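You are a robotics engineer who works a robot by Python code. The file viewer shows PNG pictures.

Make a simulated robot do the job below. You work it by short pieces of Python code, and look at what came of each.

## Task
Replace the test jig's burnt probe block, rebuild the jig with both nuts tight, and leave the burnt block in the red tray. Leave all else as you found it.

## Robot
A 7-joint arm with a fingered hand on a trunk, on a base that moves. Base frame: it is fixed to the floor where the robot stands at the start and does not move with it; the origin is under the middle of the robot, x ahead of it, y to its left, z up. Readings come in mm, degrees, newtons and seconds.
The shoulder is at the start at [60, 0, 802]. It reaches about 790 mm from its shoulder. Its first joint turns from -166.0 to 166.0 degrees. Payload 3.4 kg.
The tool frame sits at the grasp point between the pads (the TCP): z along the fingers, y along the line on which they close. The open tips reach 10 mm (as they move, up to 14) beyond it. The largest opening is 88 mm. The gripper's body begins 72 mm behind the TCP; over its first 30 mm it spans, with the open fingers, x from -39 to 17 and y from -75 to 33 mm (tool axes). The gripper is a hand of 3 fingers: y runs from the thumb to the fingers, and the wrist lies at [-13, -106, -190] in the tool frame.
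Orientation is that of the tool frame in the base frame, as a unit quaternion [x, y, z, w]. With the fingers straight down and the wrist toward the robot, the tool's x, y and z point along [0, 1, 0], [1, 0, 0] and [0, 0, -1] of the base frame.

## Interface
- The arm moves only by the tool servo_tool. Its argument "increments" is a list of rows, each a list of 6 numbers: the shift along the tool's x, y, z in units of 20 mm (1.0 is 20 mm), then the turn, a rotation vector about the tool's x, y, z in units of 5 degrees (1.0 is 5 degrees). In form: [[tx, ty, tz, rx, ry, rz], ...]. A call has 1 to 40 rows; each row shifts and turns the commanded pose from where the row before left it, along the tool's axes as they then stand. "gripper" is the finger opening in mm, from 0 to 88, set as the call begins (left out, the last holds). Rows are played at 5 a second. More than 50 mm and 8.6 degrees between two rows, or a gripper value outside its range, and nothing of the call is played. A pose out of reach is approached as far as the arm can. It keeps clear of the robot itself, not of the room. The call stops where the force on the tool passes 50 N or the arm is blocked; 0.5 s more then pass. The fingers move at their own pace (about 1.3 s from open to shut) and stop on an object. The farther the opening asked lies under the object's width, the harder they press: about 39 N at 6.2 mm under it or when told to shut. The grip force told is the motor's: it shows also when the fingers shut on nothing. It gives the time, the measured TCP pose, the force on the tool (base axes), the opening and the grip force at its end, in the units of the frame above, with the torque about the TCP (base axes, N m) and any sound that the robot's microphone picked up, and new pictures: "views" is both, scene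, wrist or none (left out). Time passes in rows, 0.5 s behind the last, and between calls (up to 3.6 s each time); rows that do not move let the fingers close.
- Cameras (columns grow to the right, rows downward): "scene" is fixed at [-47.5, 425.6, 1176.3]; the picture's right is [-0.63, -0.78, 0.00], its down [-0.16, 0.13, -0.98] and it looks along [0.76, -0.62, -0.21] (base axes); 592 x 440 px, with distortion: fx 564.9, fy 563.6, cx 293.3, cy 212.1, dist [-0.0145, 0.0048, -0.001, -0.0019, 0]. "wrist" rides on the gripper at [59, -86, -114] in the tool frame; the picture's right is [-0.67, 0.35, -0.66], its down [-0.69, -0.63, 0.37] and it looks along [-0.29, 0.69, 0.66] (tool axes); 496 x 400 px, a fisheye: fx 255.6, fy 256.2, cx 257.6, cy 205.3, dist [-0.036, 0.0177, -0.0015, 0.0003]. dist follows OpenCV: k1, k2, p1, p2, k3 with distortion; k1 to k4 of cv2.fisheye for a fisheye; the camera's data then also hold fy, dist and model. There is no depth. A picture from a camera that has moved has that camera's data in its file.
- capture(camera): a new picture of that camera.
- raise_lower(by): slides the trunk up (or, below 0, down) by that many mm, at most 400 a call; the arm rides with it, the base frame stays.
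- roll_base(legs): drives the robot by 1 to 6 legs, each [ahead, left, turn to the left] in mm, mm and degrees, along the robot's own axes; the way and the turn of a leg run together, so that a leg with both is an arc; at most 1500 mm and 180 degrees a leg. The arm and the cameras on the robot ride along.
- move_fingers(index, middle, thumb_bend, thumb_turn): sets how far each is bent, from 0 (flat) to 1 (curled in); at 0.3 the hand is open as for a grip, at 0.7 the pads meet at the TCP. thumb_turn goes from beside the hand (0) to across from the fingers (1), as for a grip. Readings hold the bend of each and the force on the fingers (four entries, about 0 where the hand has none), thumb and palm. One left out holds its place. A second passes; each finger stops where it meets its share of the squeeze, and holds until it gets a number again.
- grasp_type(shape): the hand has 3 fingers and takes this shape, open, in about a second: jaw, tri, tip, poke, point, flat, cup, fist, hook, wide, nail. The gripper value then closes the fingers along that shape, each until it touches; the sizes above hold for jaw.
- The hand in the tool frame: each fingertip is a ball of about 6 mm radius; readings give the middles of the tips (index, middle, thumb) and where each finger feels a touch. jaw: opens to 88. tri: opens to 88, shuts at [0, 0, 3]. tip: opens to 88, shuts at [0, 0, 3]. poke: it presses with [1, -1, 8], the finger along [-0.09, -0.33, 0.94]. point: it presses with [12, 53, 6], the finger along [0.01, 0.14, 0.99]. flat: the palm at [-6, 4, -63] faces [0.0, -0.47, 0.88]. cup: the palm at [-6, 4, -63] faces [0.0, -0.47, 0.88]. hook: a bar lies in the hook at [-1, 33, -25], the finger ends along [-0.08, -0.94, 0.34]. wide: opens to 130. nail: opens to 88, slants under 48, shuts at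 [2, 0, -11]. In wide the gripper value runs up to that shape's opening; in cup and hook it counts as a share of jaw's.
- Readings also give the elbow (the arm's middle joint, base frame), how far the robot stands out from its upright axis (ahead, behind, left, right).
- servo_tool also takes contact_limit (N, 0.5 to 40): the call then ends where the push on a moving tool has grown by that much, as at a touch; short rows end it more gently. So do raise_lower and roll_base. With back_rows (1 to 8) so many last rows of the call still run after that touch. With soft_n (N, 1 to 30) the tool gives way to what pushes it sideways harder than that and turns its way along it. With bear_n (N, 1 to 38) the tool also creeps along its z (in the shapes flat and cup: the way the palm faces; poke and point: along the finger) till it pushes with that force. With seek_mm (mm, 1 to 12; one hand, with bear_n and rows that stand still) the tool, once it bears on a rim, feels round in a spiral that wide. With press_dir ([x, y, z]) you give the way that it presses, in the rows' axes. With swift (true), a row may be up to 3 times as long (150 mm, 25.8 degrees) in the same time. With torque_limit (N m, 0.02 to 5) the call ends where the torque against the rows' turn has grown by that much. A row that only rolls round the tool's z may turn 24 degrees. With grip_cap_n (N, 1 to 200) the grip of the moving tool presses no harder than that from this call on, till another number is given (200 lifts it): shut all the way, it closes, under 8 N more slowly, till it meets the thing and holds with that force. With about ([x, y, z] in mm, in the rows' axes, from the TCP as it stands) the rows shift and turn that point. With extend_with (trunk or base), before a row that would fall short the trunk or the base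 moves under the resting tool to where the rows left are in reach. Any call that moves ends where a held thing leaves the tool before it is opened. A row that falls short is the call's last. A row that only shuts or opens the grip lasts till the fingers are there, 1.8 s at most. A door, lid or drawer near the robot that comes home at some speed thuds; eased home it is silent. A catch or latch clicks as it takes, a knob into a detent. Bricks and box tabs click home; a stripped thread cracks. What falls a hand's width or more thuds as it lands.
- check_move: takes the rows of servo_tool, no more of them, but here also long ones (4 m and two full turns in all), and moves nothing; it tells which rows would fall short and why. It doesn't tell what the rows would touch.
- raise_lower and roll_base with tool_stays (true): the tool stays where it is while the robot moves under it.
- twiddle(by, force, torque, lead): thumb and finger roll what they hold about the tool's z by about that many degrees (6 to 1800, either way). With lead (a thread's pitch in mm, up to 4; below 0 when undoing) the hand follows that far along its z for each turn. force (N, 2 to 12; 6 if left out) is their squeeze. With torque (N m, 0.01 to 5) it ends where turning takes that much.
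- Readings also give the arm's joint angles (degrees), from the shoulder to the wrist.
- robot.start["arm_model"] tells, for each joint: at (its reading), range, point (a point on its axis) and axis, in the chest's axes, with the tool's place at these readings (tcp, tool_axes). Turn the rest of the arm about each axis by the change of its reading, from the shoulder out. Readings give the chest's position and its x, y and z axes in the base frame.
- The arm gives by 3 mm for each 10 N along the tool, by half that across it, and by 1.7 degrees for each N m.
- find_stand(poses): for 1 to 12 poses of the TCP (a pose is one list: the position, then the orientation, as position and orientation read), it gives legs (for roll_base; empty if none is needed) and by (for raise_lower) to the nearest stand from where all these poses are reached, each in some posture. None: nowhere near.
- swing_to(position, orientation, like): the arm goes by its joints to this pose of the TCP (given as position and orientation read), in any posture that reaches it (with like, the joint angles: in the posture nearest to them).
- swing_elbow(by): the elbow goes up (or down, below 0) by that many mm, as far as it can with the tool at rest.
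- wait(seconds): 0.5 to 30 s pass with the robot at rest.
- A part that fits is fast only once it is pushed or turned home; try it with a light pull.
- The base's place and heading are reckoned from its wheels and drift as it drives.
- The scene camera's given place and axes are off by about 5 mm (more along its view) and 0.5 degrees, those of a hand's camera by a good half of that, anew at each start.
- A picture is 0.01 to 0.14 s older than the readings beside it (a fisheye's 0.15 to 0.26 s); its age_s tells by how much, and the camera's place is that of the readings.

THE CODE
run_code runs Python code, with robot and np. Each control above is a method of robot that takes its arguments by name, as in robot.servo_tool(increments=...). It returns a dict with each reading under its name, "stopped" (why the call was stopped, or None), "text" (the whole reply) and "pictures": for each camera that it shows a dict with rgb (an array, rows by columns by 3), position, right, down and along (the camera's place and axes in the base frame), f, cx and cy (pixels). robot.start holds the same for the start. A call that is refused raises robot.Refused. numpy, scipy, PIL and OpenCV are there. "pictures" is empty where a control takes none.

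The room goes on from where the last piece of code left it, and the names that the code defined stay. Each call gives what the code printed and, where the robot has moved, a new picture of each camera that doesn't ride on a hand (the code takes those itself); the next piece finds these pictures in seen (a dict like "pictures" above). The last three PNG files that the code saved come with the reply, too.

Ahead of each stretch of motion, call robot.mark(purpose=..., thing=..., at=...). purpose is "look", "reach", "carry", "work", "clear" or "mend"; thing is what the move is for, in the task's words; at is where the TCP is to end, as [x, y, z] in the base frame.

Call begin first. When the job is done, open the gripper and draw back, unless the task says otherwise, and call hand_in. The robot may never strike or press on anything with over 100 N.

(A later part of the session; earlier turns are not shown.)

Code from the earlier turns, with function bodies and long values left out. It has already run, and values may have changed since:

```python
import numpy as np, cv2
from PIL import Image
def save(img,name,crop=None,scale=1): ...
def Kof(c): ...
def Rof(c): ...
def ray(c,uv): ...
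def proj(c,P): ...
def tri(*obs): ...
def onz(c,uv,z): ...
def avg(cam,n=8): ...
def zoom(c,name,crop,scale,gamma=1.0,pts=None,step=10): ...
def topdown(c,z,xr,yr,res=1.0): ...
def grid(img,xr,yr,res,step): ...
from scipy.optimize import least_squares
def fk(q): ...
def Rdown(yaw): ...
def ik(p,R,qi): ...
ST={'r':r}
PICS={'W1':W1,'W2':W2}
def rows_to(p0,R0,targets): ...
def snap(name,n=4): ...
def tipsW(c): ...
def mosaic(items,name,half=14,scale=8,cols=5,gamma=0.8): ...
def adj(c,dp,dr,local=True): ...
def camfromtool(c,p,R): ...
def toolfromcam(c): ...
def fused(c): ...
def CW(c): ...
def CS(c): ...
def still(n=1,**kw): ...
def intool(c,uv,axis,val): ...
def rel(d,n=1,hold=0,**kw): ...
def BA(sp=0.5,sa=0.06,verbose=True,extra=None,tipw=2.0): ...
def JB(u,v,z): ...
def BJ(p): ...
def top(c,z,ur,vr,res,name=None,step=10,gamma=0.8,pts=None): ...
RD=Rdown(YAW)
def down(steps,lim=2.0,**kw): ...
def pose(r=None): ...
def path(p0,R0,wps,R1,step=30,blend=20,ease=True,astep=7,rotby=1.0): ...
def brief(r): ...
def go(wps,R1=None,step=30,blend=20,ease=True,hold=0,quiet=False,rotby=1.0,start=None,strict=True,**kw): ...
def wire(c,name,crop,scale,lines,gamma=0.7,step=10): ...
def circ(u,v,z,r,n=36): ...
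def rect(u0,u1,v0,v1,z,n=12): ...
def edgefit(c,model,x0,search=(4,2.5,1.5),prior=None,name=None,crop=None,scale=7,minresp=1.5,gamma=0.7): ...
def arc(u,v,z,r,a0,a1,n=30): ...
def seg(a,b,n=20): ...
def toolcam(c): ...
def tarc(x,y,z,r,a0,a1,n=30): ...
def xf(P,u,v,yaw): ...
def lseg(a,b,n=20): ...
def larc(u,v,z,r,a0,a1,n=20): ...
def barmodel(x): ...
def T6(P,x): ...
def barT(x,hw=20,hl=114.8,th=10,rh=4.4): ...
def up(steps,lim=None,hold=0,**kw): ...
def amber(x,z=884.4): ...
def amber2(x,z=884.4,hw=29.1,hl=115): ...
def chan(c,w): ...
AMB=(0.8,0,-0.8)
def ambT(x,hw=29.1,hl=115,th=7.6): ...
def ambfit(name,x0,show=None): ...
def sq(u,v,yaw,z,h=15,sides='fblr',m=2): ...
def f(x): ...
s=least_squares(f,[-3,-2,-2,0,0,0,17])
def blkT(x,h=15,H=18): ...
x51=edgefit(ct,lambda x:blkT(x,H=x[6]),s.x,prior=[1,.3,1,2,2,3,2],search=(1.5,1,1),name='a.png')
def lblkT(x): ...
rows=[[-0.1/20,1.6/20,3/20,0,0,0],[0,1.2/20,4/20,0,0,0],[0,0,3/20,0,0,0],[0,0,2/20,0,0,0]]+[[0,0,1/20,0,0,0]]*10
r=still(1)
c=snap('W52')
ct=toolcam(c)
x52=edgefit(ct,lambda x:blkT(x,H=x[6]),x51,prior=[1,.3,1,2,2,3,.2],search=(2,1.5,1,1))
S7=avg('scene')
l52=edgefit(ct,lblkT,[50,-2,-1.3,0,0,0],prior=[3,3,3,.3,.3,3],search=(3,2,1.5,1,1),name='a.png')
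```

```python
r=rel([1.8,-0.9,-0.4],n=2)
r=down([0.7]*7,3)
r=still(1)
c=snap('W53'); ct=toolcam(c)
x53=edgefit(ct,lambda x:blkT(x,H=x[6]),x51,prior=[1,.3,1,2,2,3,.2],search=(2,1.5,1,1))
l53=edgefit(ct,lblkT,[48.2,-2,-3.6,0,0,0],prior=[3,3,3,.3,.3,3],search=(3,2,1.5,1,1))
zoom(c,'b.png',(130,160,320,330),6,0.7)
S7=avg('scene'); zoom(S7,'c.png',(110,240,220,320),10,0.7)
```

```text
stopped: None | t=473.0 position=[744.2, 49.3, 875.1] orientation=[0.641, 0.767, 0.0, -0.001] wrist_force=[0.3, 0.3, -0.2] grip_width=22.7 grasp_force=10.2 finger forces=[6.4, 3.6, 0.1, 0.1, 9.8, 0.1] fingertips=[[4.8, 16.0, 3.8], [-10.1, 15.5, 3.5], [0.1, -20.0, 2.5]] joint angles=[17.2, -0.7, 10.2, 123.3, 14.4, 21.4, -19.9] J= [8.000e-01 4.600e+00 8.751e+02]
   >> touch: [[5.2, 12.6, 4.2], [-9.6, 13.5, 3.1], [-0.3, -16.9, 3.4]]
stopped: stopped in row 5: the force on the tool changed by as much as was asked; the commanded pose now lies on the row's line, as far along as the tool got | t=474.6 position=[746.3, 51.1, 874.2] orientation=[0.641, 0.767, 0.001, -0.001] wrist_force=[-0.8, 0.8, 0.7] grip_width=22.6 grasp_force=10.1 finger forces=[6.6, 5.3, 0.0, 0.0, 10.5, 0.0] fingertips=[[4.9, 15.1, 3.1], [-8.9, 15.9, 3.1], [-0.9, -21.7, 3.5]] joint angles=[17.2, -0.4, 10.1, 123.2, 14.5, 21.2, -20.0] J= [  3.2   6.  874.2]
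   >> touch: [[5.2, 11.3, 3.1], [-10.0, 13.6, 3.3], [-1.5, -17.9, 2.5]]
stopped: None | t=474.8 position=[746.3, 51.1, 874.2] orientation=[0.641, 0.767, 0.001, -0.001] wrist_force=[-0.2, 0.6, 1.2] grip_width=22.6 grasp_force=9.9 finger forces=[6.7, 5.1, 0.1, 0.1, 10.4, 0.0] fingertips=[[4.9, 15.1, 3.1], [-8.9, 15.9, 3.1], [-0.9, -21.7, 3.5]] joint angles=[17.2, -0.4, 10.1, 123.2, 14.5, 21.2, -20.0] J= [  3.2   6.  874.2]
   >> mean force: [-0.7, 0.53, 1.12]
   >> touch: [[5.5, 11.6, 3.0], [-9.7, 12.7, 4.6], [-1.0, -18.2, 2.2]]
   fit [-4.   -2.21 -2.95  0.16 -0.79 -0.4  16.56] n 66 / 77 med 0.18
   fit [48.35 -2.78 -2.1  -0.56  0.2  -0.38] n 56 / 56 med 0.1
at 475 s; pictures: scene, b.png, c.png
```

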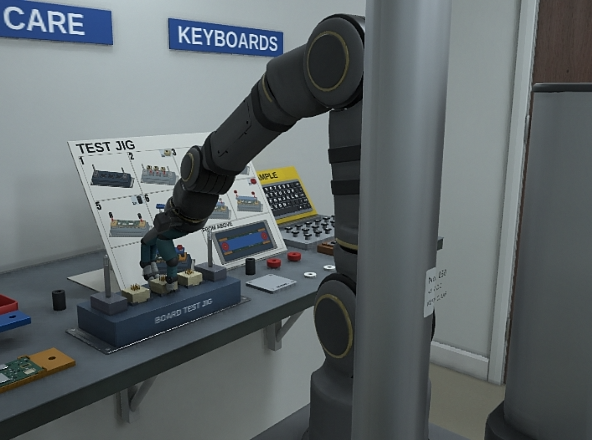

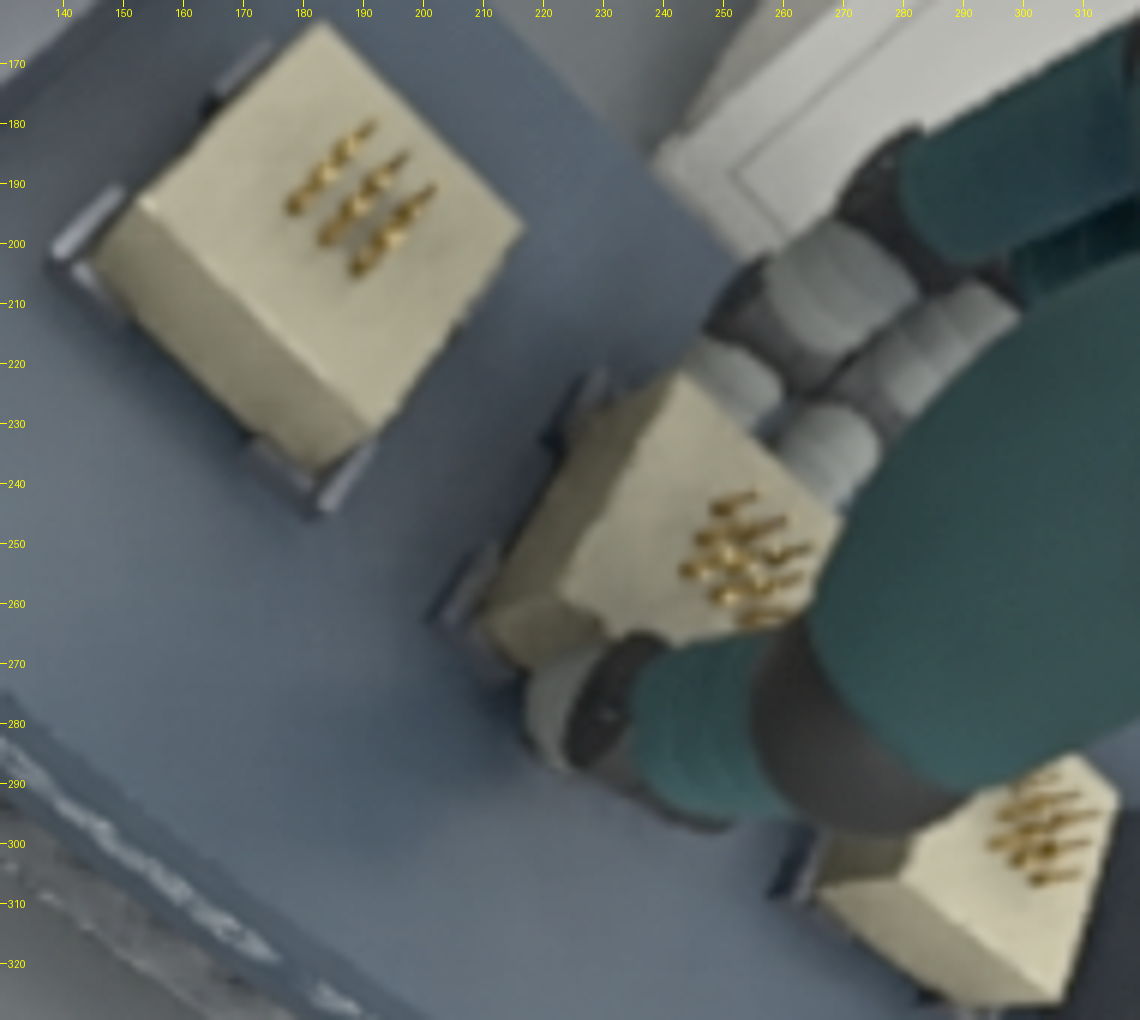

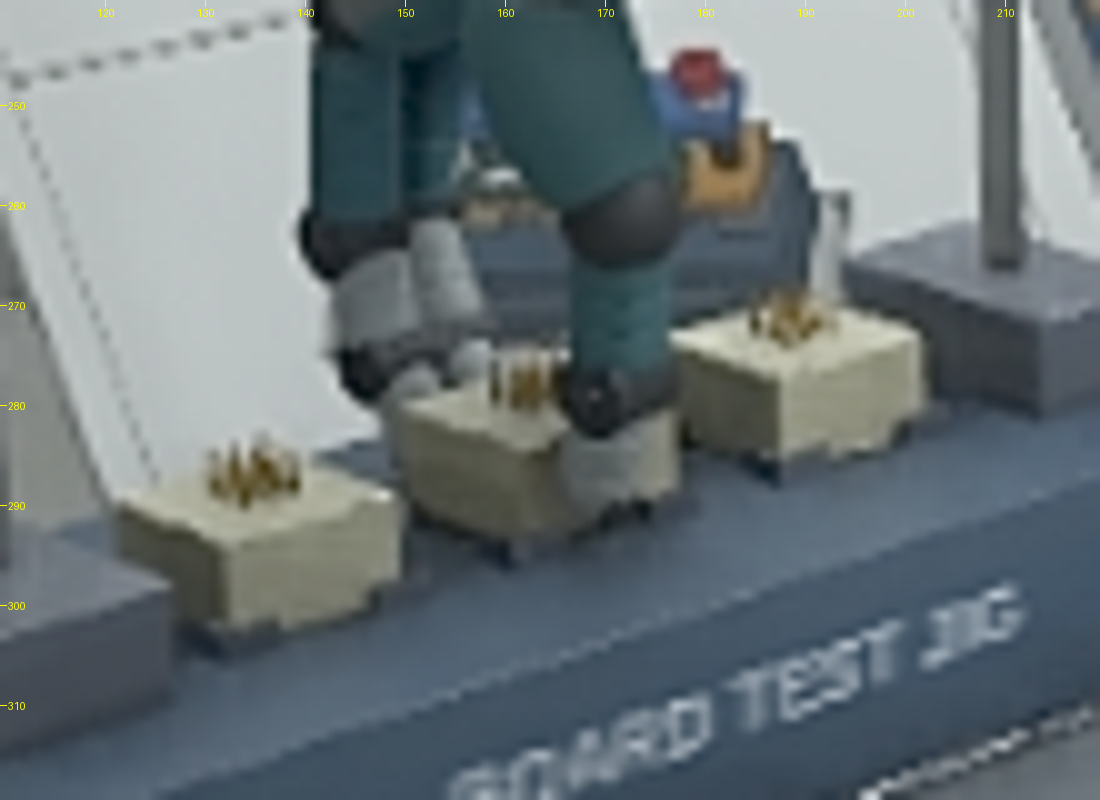

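```python
x45=edgefit(toolcam(PICS['W45']),lambda x:blkT(x,H=16.5),[-2,-0.7,-0.5,0,0,0],prior=[1,.3,.3,.3,.3,3],search=(1.5,1,1),name='c.png')
seat=np.r_[T6([[-52,0,0]],np.r_[l53[:3],0,0,l53[5]])[0],0,0,l53[5]]; print(seat)
wire(ct,'a.png',(190,205,290,300),11,blkT(seat,H=16.5))
A=Image.fromarray((255*(S7['rgb']/255.)**.6).astype(np.uint8)).crop((140,268,185,302)).resize((585,442),Image.BICUBIC)
B=Image.fromarray((255*(seen['scene']['rgb']/255.)**.6).astype(np.uint8)).crop((140,268,185,302)).resize((585,442),Image.BICUBIC)
wire(CS(S7),'b.png',(115,262,210,310),13,[rect(-15,15,-15,15,877),rect(-15,15,37,67,877),rect(-15,15,-67,-37,877)])
```

```text
fit [-2.33 -0.61 -0.09  0.29  0.28  0.45] n 61 / 77 med 0.24
[-3.6450647  -2.43185108 -2.10178044  0.          0.         -0.38041765]
at 475 s; pictures: c.png, a.png, b.png
```

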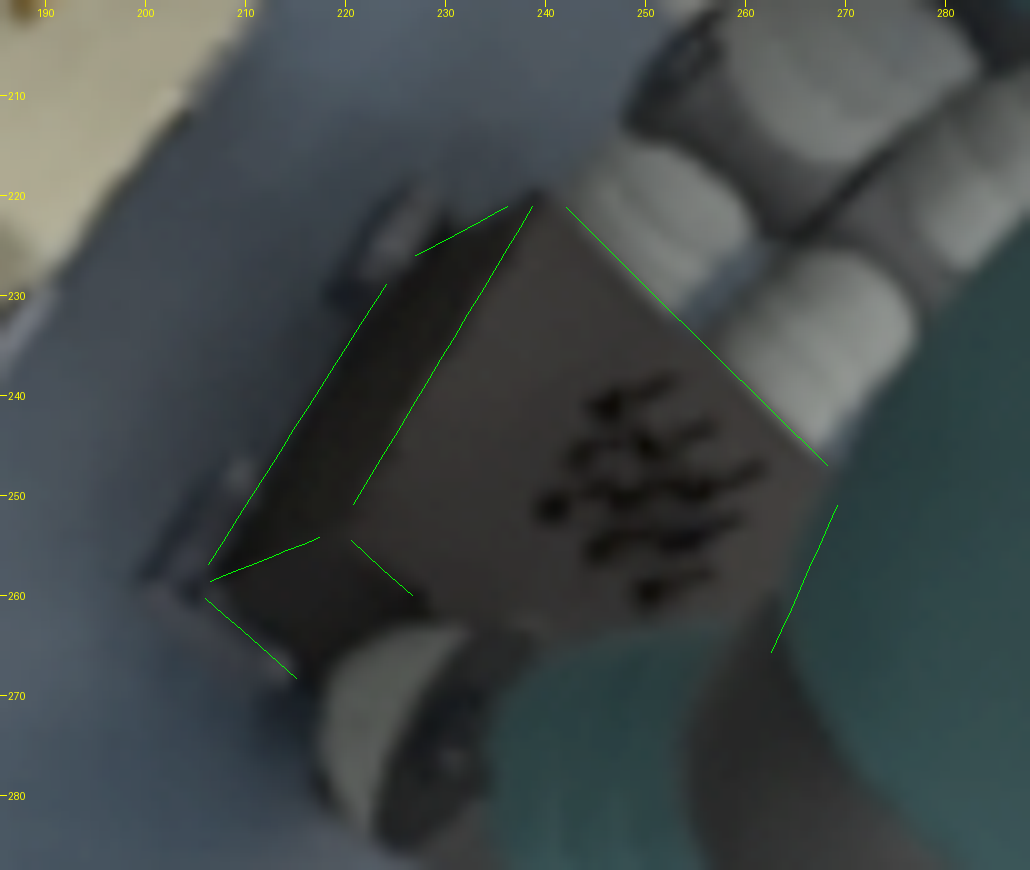

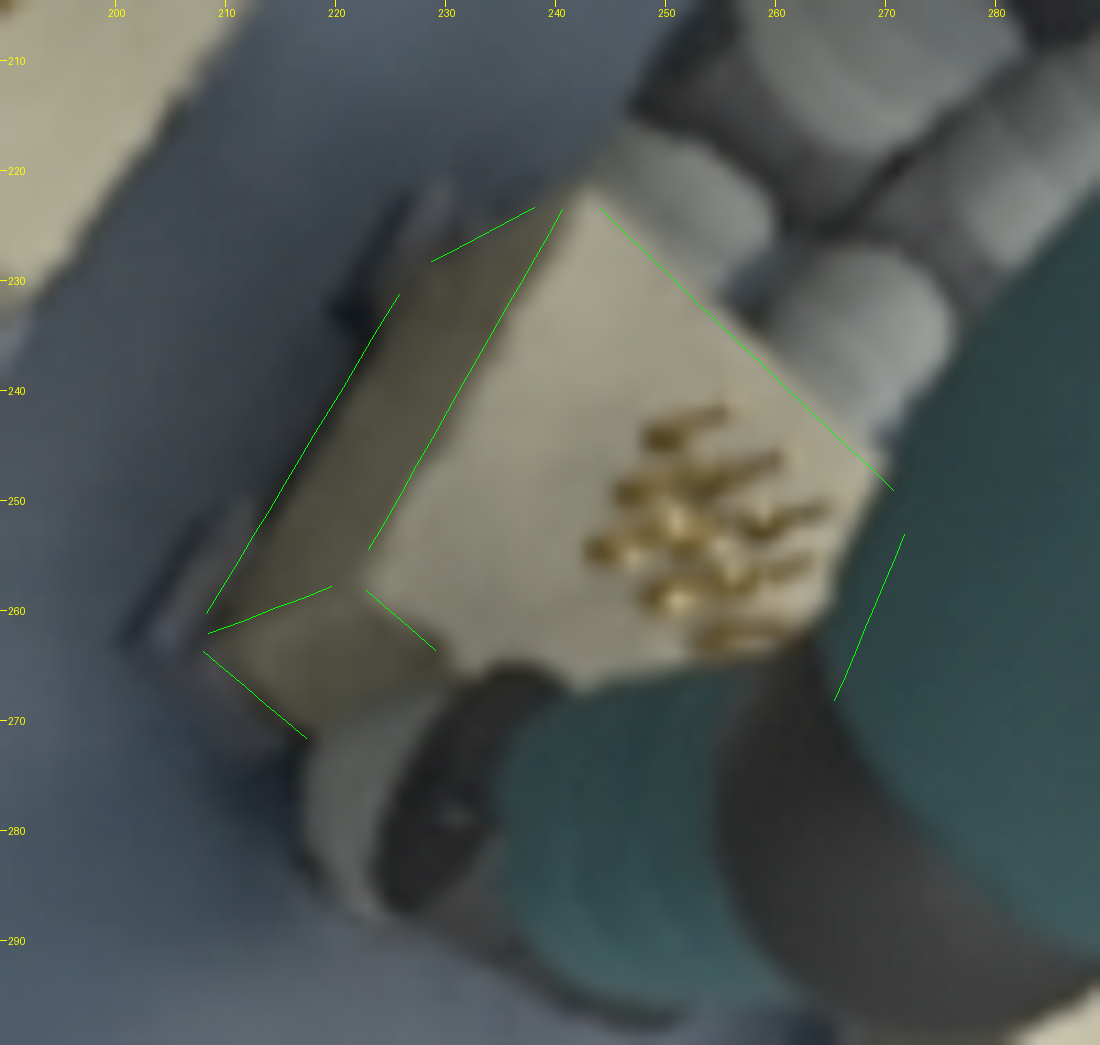

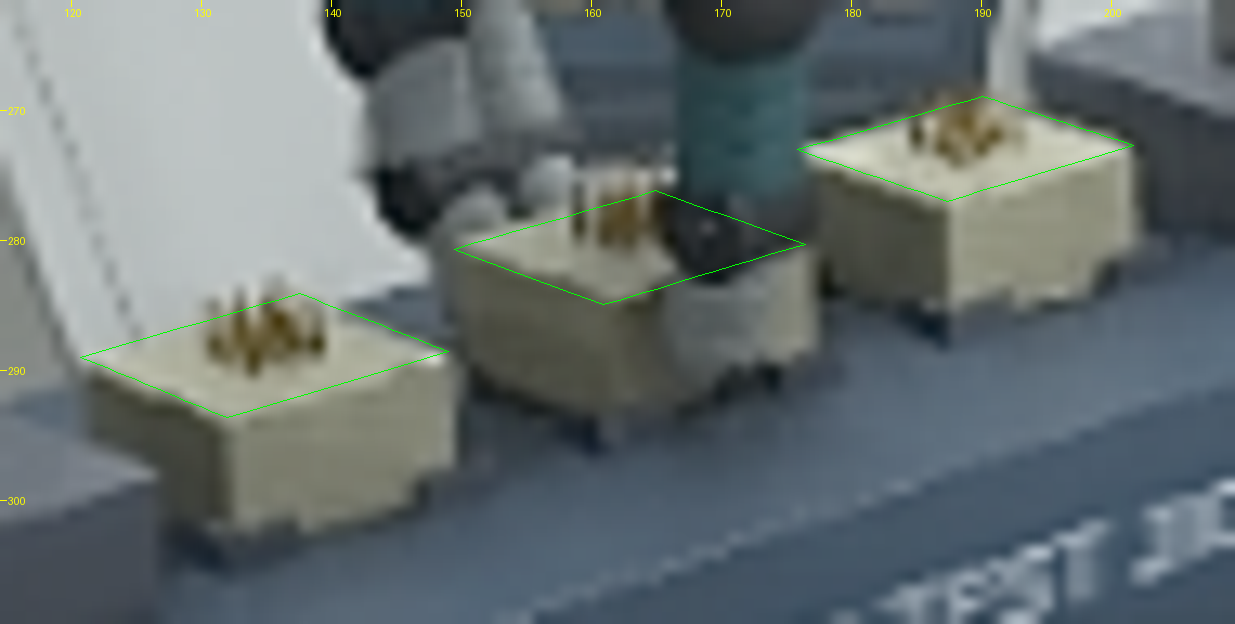

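```python
robot.mark(purpose='work',thing='spare probe block',at=JB(2,3.5,873).tolist())
r=robot.servo_tool(increments=[[0,-0.6/20,0,0,0,0]]+[[0.]*6]*3,bear_n=5); ST['r']=r; brief(r)
p,R=pose()
robot.mark(purpose='clear',thing='spare probe block',at=(p+[0,0,35]).tolist())
still(1,gripper=50)
r=up([5,10,12,8],hold=3)
c=snap('W54'); ct=toolcam(c); p,R=fused(c); cc=CW(c)
xg=edgefit(cc,lambda x:sq(x[0],x[1],x[2],x[3],15,'fblr'),[0.2,52.5,0,876.8],search=(3,2,1.5,1))
xk=edgefit(cc,lambda x:sq(x[0],x[1],x[2],x[3],15,'fblr'),[xg[0],xg[1]-52,0,xg[3]],search=(2,1.5,1),prior=[3,3,3,1])
zoom(c,'b.png',(110,160,300,330),6,0.7)
S7=avg('scene'); wire(CS(S7),'c.png',(115,262,210,310),13,[rect(-15,15,-15,15,877),rect(-15,15,37,67,877),rect(-15,15,-67,-37,877)])
zoom(S7,'a.png',(115,262,210,310),13,0.6)
```

```text
stopped: None | t=475.9 position=[745.8, 49.9, 873.8] orientation=[0.641, 0.767, 0.002, 0.0] wrist_force=[1.1, 1.2, 4.8] grip_width=22.5 grasp_force=9.9 finger forces=[8.8, 6.9, 0.1, 0.0, 10.1, 0.0] fingertips=[[5.6, 15.7, 2.8], [-8.9, 15.9, 3.1], [-0.9, -21.7, 3.5]] joint angles=[17.2, -0.6, 10.1, 123.6, 14.9, 20.8, -20.4] J= [  2.5   5.  873.8]
   >> mean force: [1.57, 1.44, 3.96]
   >> touch: [[4.6, 12.8, 5.2], [-8.9, 12.9, 4.8], [-0.6, -18.7, 2.8]]
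stopped: None | t=477.7 position=[746.0, 49.4, 873.6] orientation=[0.641, 0.767, 0.002, 0.0] wrist_force=[-0.7, 0.6, 0.0] grip_width=49.2 grasp_force=0.0 finger forces=[0.1, 0.0, 0.0, 0.1, 0.0, 0.0] fingertips=[[5.7, 29.9, 4.0], [-8.4, 31.5, 4.1], [0.0, -32.0, 2.7]] joint angles=[17.2, -0.6, 10.1, 123.6, 14.9, 20.8, -20.5] J= [  2.6   4.4 873.6]
   >> mean force: [0.14, -0.08, 0.77]
stopped: None | t=479.2 position=[745.9, 48.6, 906.6] orientation=[0.641, 0.767, 0.002, 0.0] wrist_force=[-0.4, 0.4, 0.6] grip_width=49.4 grasp_force=0.0 finger forces=[0.0, 0.0, 0.0, 0.1, 0.0, 0.0] fingertips=[[5.7, 29.9, 4.0], [-8.4, 31.5, 4.1], [0.0, -32.0, 2.7]] joint angles=[17.3, -3.8, 10.0, 120.3, 12.8, 27.1, -17.8] J= [  2.4   3.7 906.6]
   >> mean force: [-0.28, -0.04, -0.3]
   fit [2.2000e-01 5.2110e+01 1.3000e-01 8.7687e+02] n 48 / 48 med 0.1
   fit [2.2000e-01 2.0000e-01 5.0000e-02 8.7642e+02] n 46 / 48 med 0.13
at 479 s; pictures: scene, b.png, c.png, a.png
```

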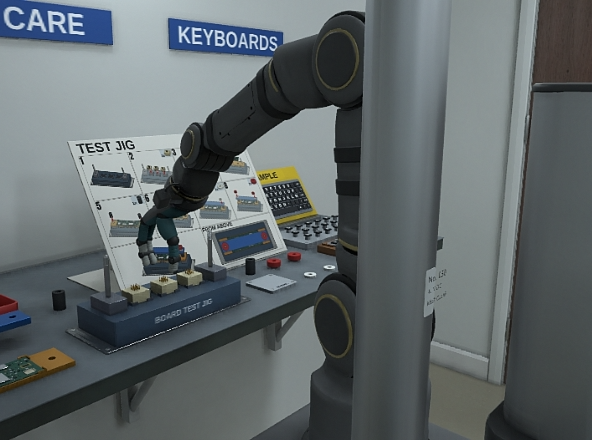

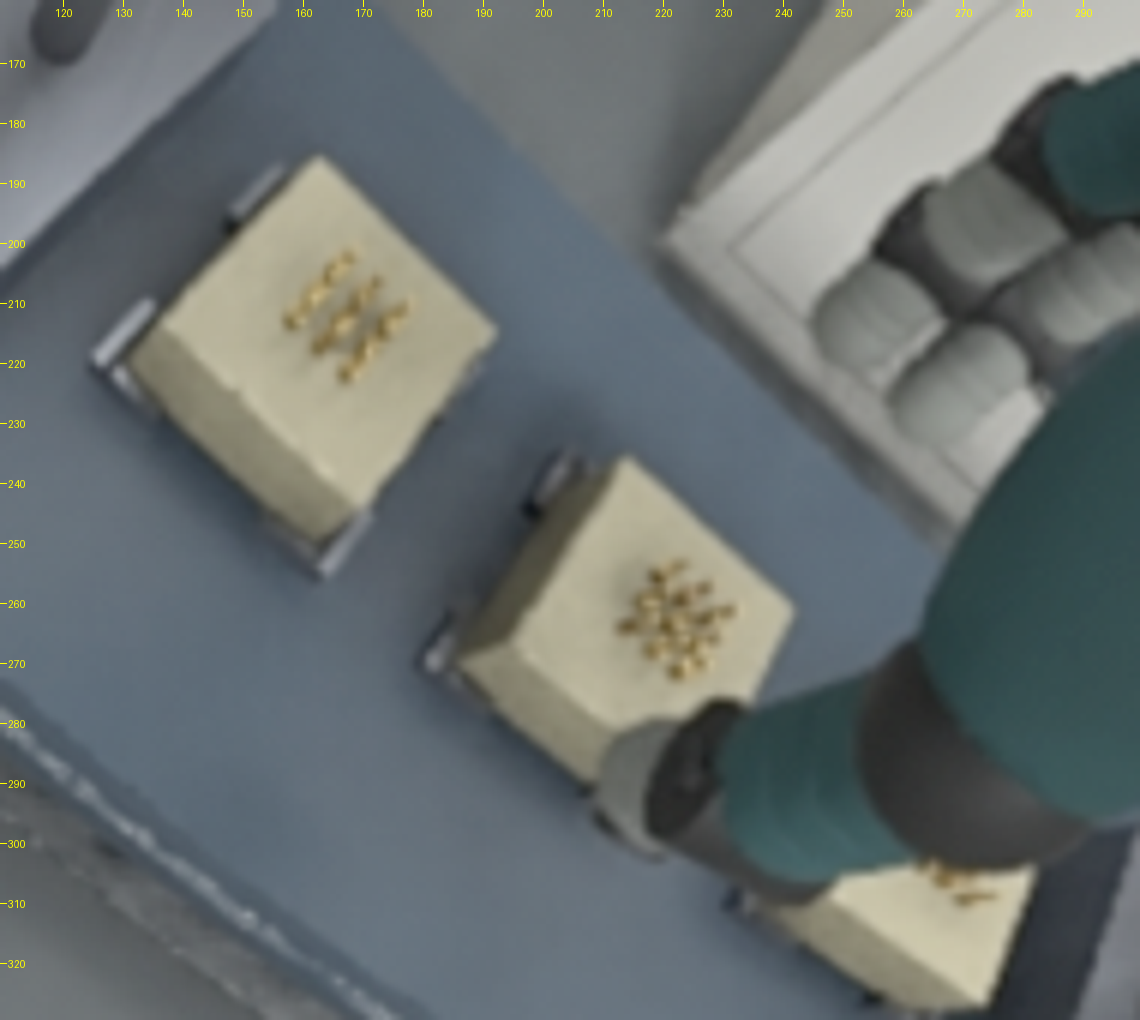

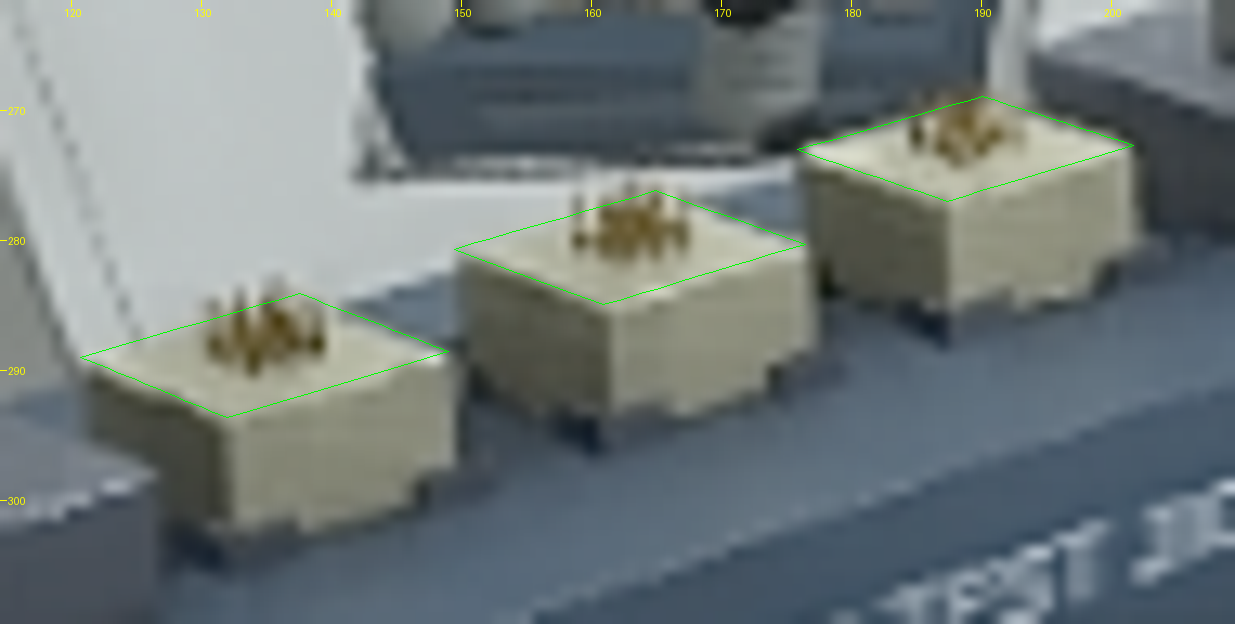

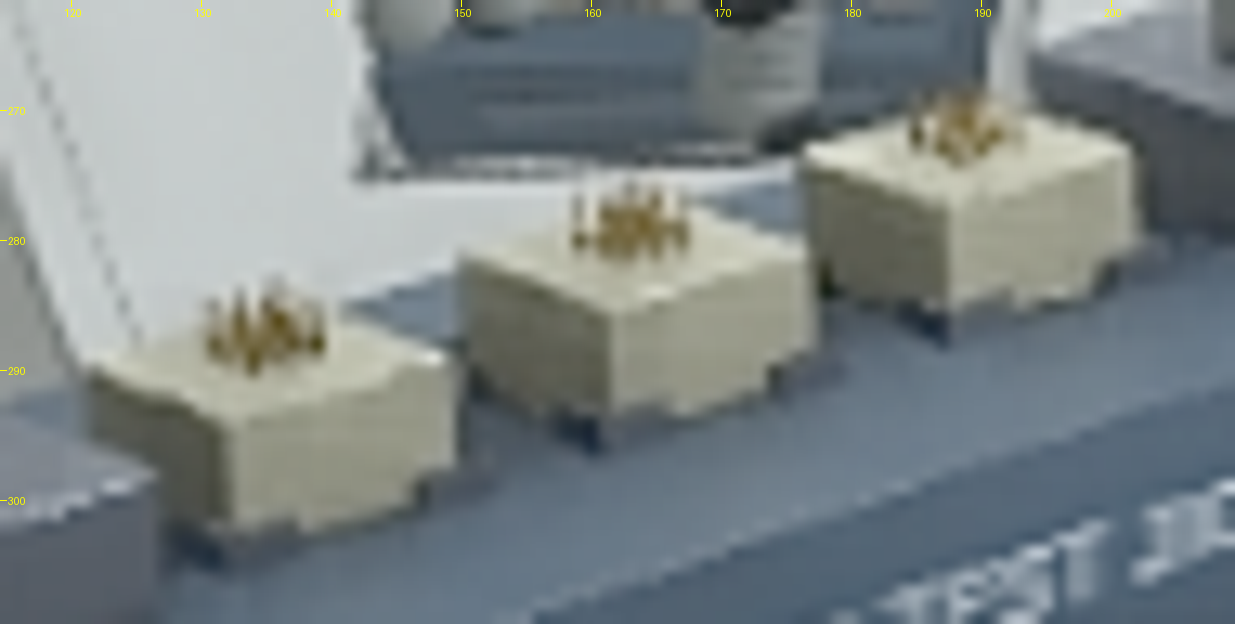

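```python
p,R=pose()
robot.mark(purpose='reach',thing='amber plate with its board',at=JB(-23,299,829).tolist())
go([JB(0,3,985),JB(-23,299,980),JB(-23,299,846)],RD,step=32,blend=45,hold=3,gripper=70)
c=snap('W55'); p,R=fused(c)
e=R.T@(JB(-23.8,298,825.9)-p); print(e)
x55=edgefit(chan(toolcam(c),AMB),ambT,np.r_[e,0,0,0],prior=[5,3,1,.5,.3,3],search=(5,3,1.5,1)); wire(toolcam(c),'a.png',(40,60,390,400),3.3,ambT(x55))
```

```text
stopped: None | t=484.1 position=[669.6, 336.3, 847.5] orientation=[0.643, 0.766, -0.002, -0.004] wrist_force=[0.4, 0.5, -0.3] grip_width=71.4 grasp_force=0.0 finger forces=[0.0, 0.0, 0.0, 0.0, 0.0, 0.0] fingertips=[[4.4, 39.3, 3.8], [-10.1, 41.0, 3.9], [-0.5, -42.4, 3.2]] joint angles=[-6.9, 20.2, 40.7, 108.3, -60.3, 42.6, 83.3] J= [-22.7 300.2 847.5]
   >> mean force: [-0.03, -0.14, 0.24]
   err [0.7 0.5 1. ] ang [0.07 0.47 0.  ] J [-22.2 299.3 847. ]
[-1.37235849 -1.44163504 21.14472773]
   fit [-2.180e+00 -1.620e+00  2.035e+01  2.900e-01 -2.000e-02  2.100e-01] n 102 / 102 med 0.1
at 484 s; pictures: scene, a.png
```

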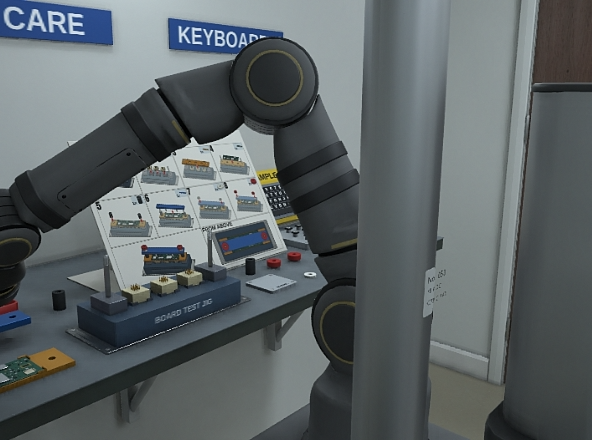

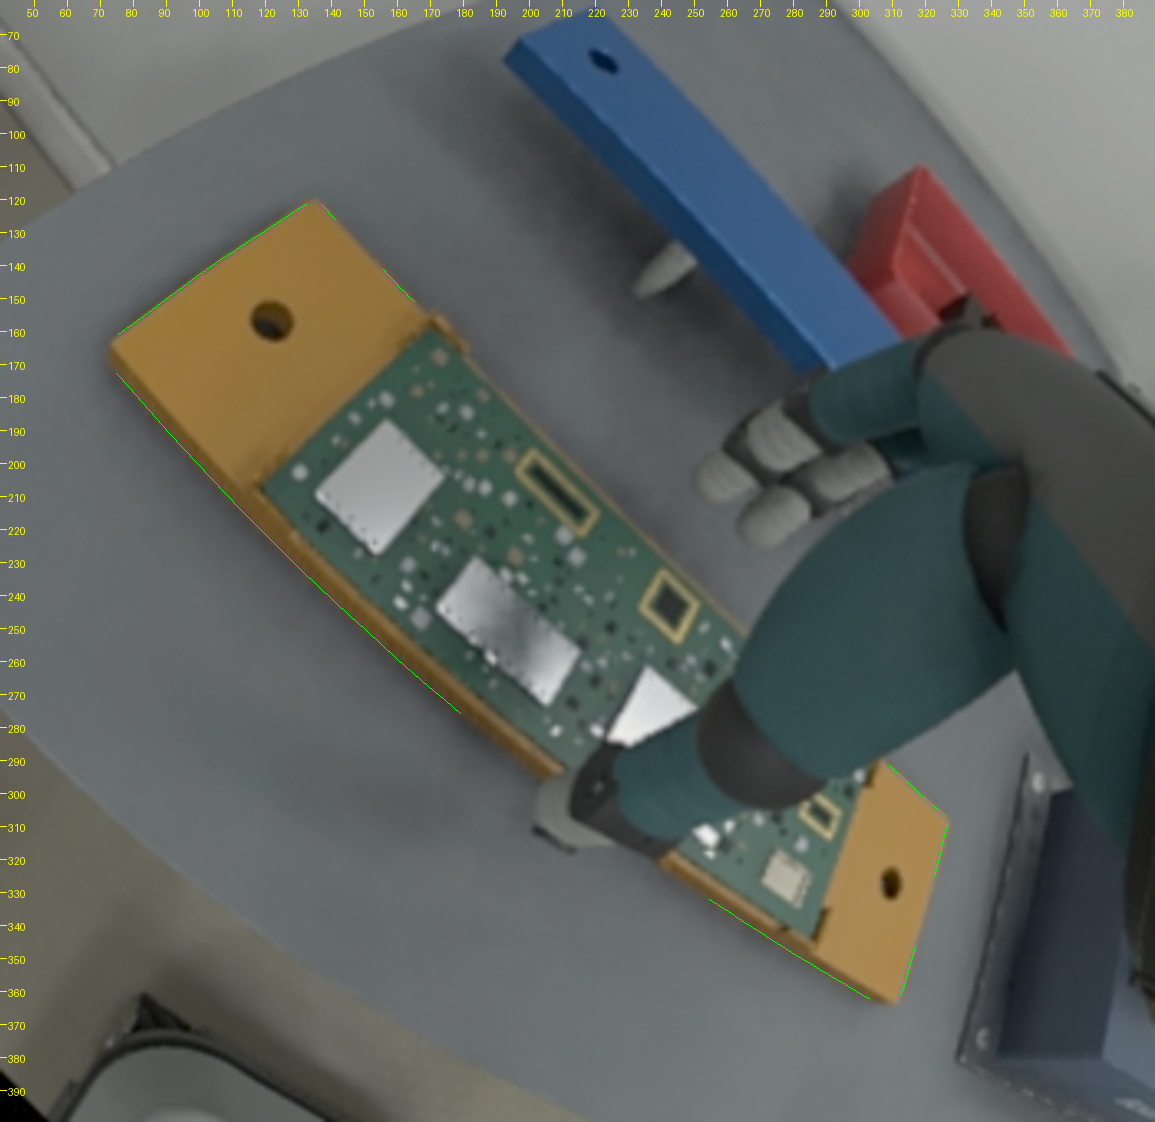

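```python
rows=[[-0.5/20,-0.4/20,5/20,0,0,0],[-0.3/20,-0.3/20,5/20,0,0,0],[0,0,3/20,0,0,0]]+[[0,0,1/20,0,0,0]]*10
r=robot.servo_tool(increments=rows,contact_limit=4,gripper=64); ST['r']=r; brief(r)
r=still(3,bear_n=5)
x56=ambfit('W56',[-1.3,-1,3,0,0,0],'a.png')
zoom(PICS['W56'],'b.png',(180,180,310,330),7,0.7)
```

```text
stopped: stopped in row 9: the force on the tool changed by as much as was asked; the commanded pose now lies on the row's line, as far along as the tool got | t=486.4 position=[668.2, 334.4, 829.3] orientation=[0.642, 0.766, -0.001, -0.002] wrist_force=[-0.5, -0.1, 1.3] grip_width=64.5 grasp_force=0.1 finger forces=[0.1, 1.8, 0.0, 0.0, 0.0, 0.0] fingertips=[[4.7, 37.7, 3.8], [-9.1, 38.5, 3.1], [0.1, -38.4, 2.2]] joint angles=[-8.4, 21.4, 39.0, 110.0, -63.8, 40.9, 87.2] J= [-24.4 298.6 829.3]
   >> touch: [-, [-8.3, 38.0, 10.2], -]
stopped: None | t=487.2 position=[668.2, 334.0, 829.0] orientation=[0.642, 0.767, -0.001, -0.001] wrist_force=[-0.7, -0.1, 4.5] grip_width=64.5 grasp_force=0.0 finger forces=[0.1, 4.4, 0.0, 0.0, 0.0, 0.0] fingertips=[[4.7, 37.7, 3.8], [-9.1, 38.5, 3.1], [0.1, -38.4, 2.2]] joint angles=[-8.4, 21.3, 38.8, 110.2, -64.2, 40.8, 87.6] J= [-24.4 298.2 829. ]
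   >> mean force: [-0.23, 0.28, 2.83]
   >> touch: [-, [-7.8, 38.3, 9.9], -]
   fit [ 0.77  0.81  4.09  0.29 -0.05  0.29] n 102 / 102 med 0.1
at 487 s; pictures: scene, a.png, b.png
```

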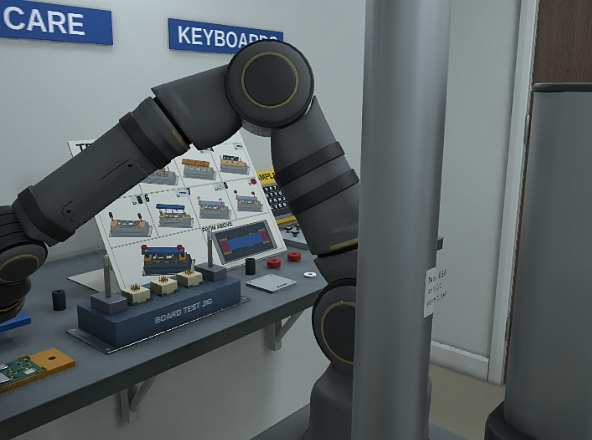

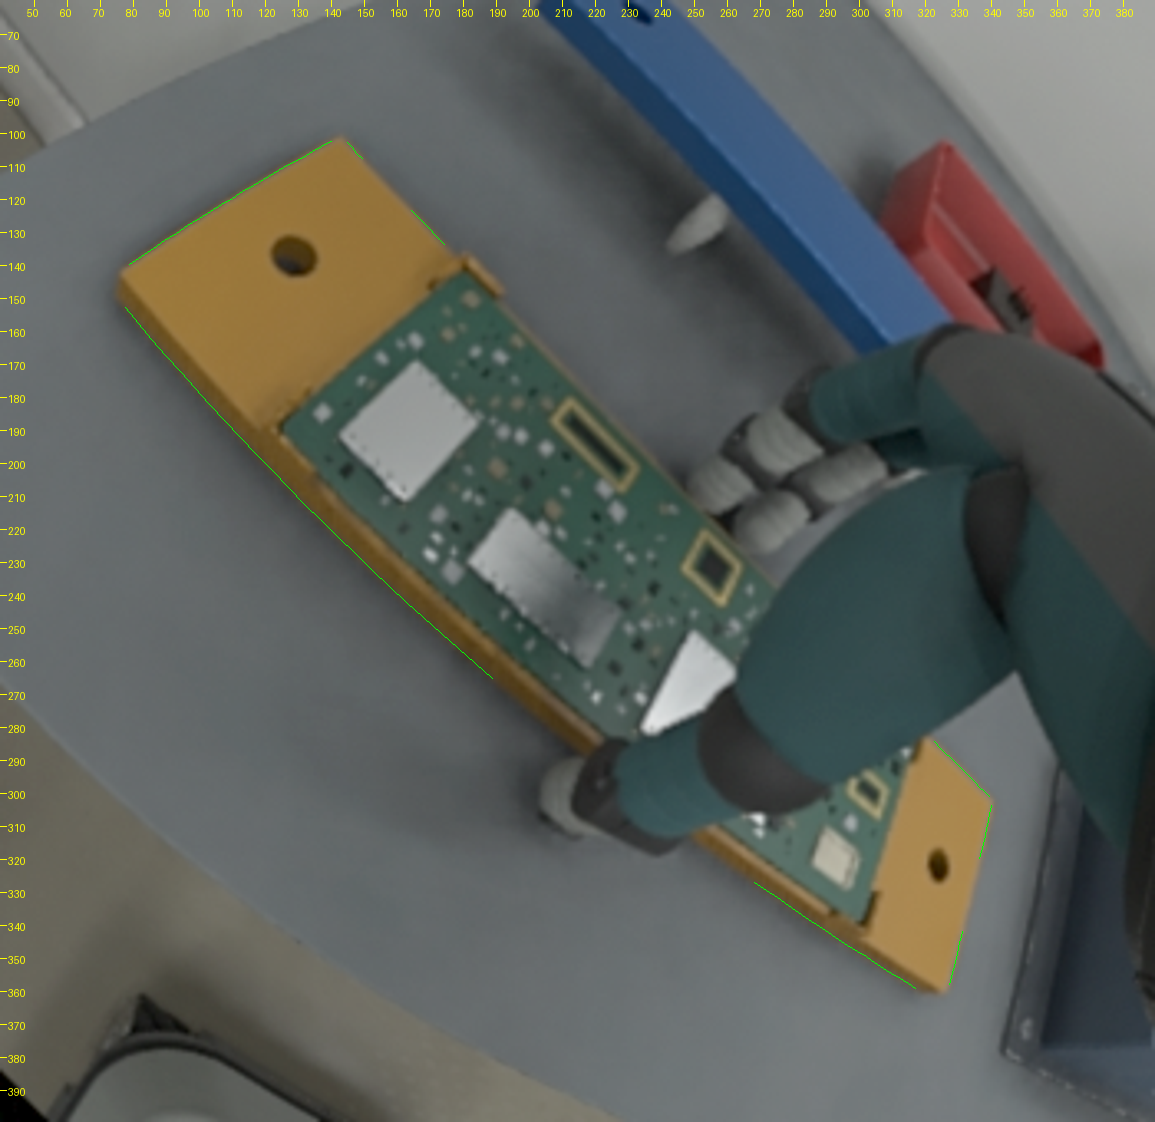

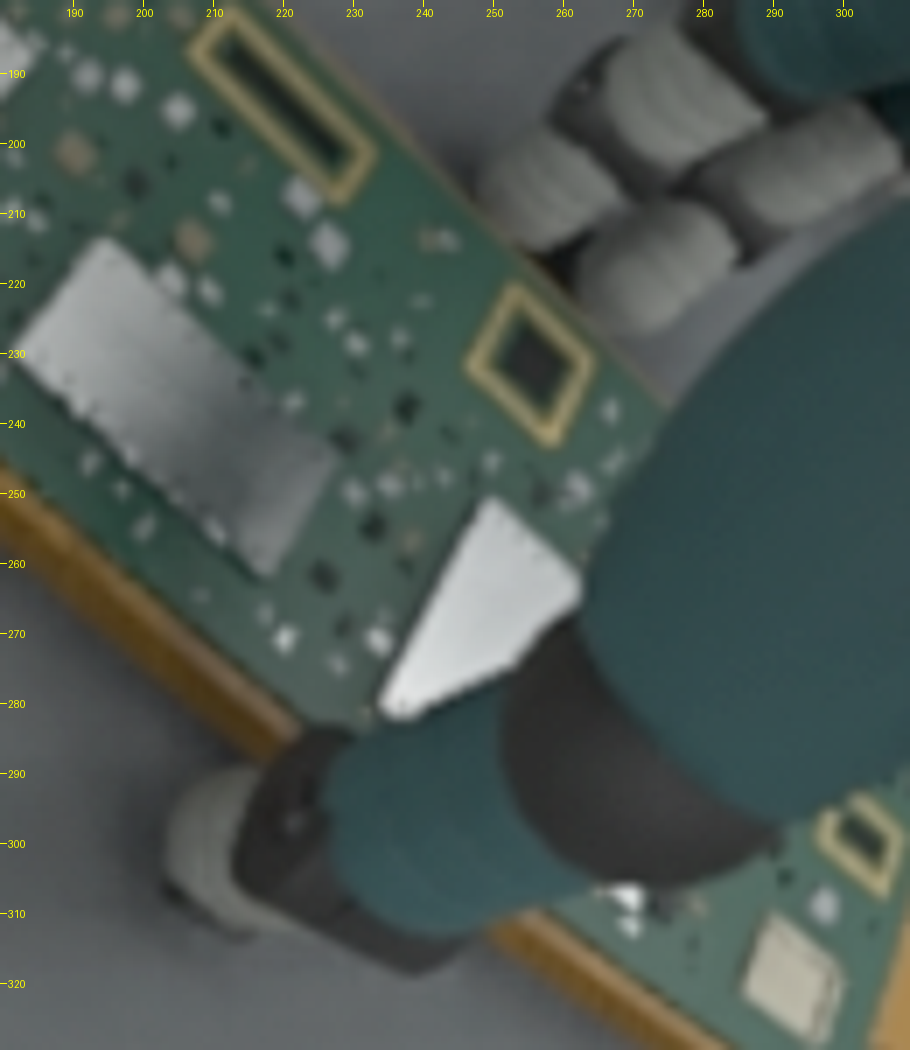

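```python
r=robot.servo_tool(increments=[[0.7/20,0.7/20,0,0,0,0],[0.7/20,0.7/20,0,0,0,0]]+[[0.]*6]*3,bear_n=11); ST['r']=r; brief(r)
r=still(3,gripper=0,grip_cap_n=11,bear_n=11)
x57=ambfit('W57',x56,'a.png')
```

```text
stopped: None | t=488.6 position=[667.8, 334.2, 828.7] orientation=[0.644, 0.765, 0.003, 0.003] wrist_force=[-0.8, -2.7, 10.7] grip_width=63.5 grasp_force=0.1 finger forces=[0.1, 10.7, 0.0, 0.1, 0.0, 0.1] fingertips=[[4.7, 37.7, 3.8], [-9.3, 37.3, 3.1], [0.1, -38.4, 2.2]] joint angles=[-9.2, 21.6, 38.4, 110.1, -65.1, 41.2, 88.7] J= [-24.8 298.5 828.7]
   >> mean force: [-1.08, -1.61, 10.2]
   >> touch: [-, [-7.8, 38.0, 10.1], -]
stopped: None | t=490.0 position=[670.4, 334.2, 828.0] orientation=[0.644, 0.765, 0.004, 0.001] wrist_force=[3.7, 0.2, 10.5] grip_width=55.1 grasp_force=2.6 finger forces=[6.2, 3.8, 0.1, 0.0, 2.1, 0.0] fingertips=[[4.9, 33.0, 3.5], [-8.8, 32.3, 2.9], [-0.5, -37.3, 2.5]] joint angles=[-9.1, 21.8, 38.3, 109.9, -65.2, 40.9, 88.7] J= [-22.2 298.  828. ]
   >> mean force: [2.58, -0.35, 10.96]
   >> touch: [[8.0, 35.4, 10.3], [-9.0, 31.0, 7.9], [2.2, -37.8, 6.3]]
   fit [-0.18 -2.02  3.18  0.88 -0.04  0.  ] n 102 / 102 med 0.1
at 490 s; pictures: scene, a.png
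```

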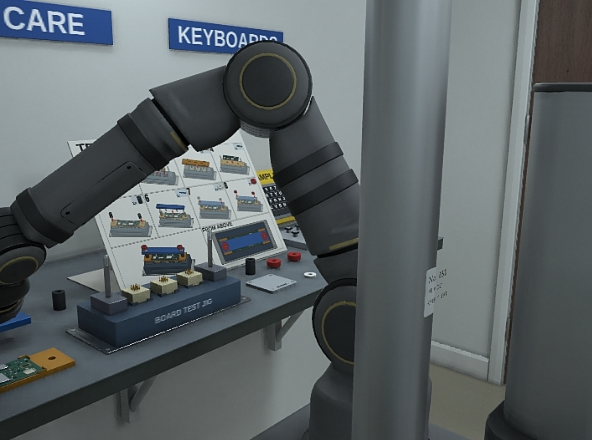

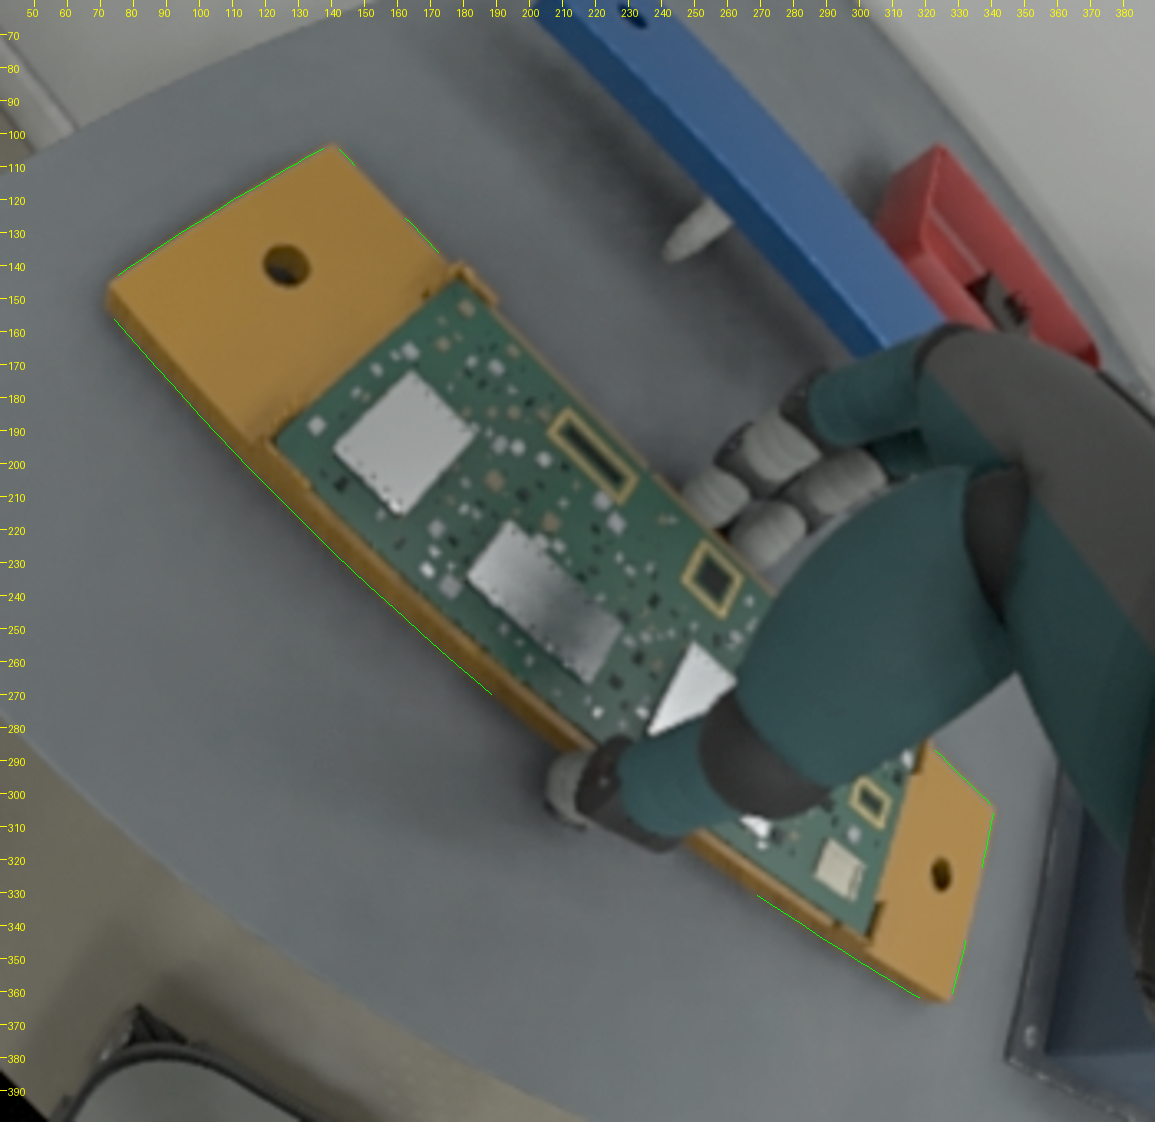

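```python
r=still(8,gripper=0,grip_cap_n=11,bear_n=3)
x57=ambfit('W57',x57,'a.png')
```

```text
stopped: None | t=491.8 position=[669.0, 335.6, 829.5] orientation=[0.644, 0.765, 0.0, -0.001] wrist_force=[0.7, -1.4, 3.7] grip_width=51.9 grasp_force=11.2 finger forces=[9.4, 5.5, 0.0, 0.0, 10.4, 0.0] fingertips=[[4.3, 31.6, 3.0], [-9.7, 32.2, 3.2], [-0.4, -33.8, 1.6]] joint angles=[-8.8, 21.7, 38.6, 109.7, -64.3, 41.1, 87.7] J= [-23.4 299.7 829.5]
   >> mean force: [1.7, 0.45, 4.54]
   >> touch: [[6.4, 29.6, 4.8], [-8.9, 28.1, 2.8], [0.5, -29.6, 4.2]]
   fit [ 0.07 -0.59  3.57  0.67 -0.05  0.44] n 102 / 102 med 0.1
at 492 s; pictures: scene, a.png
```

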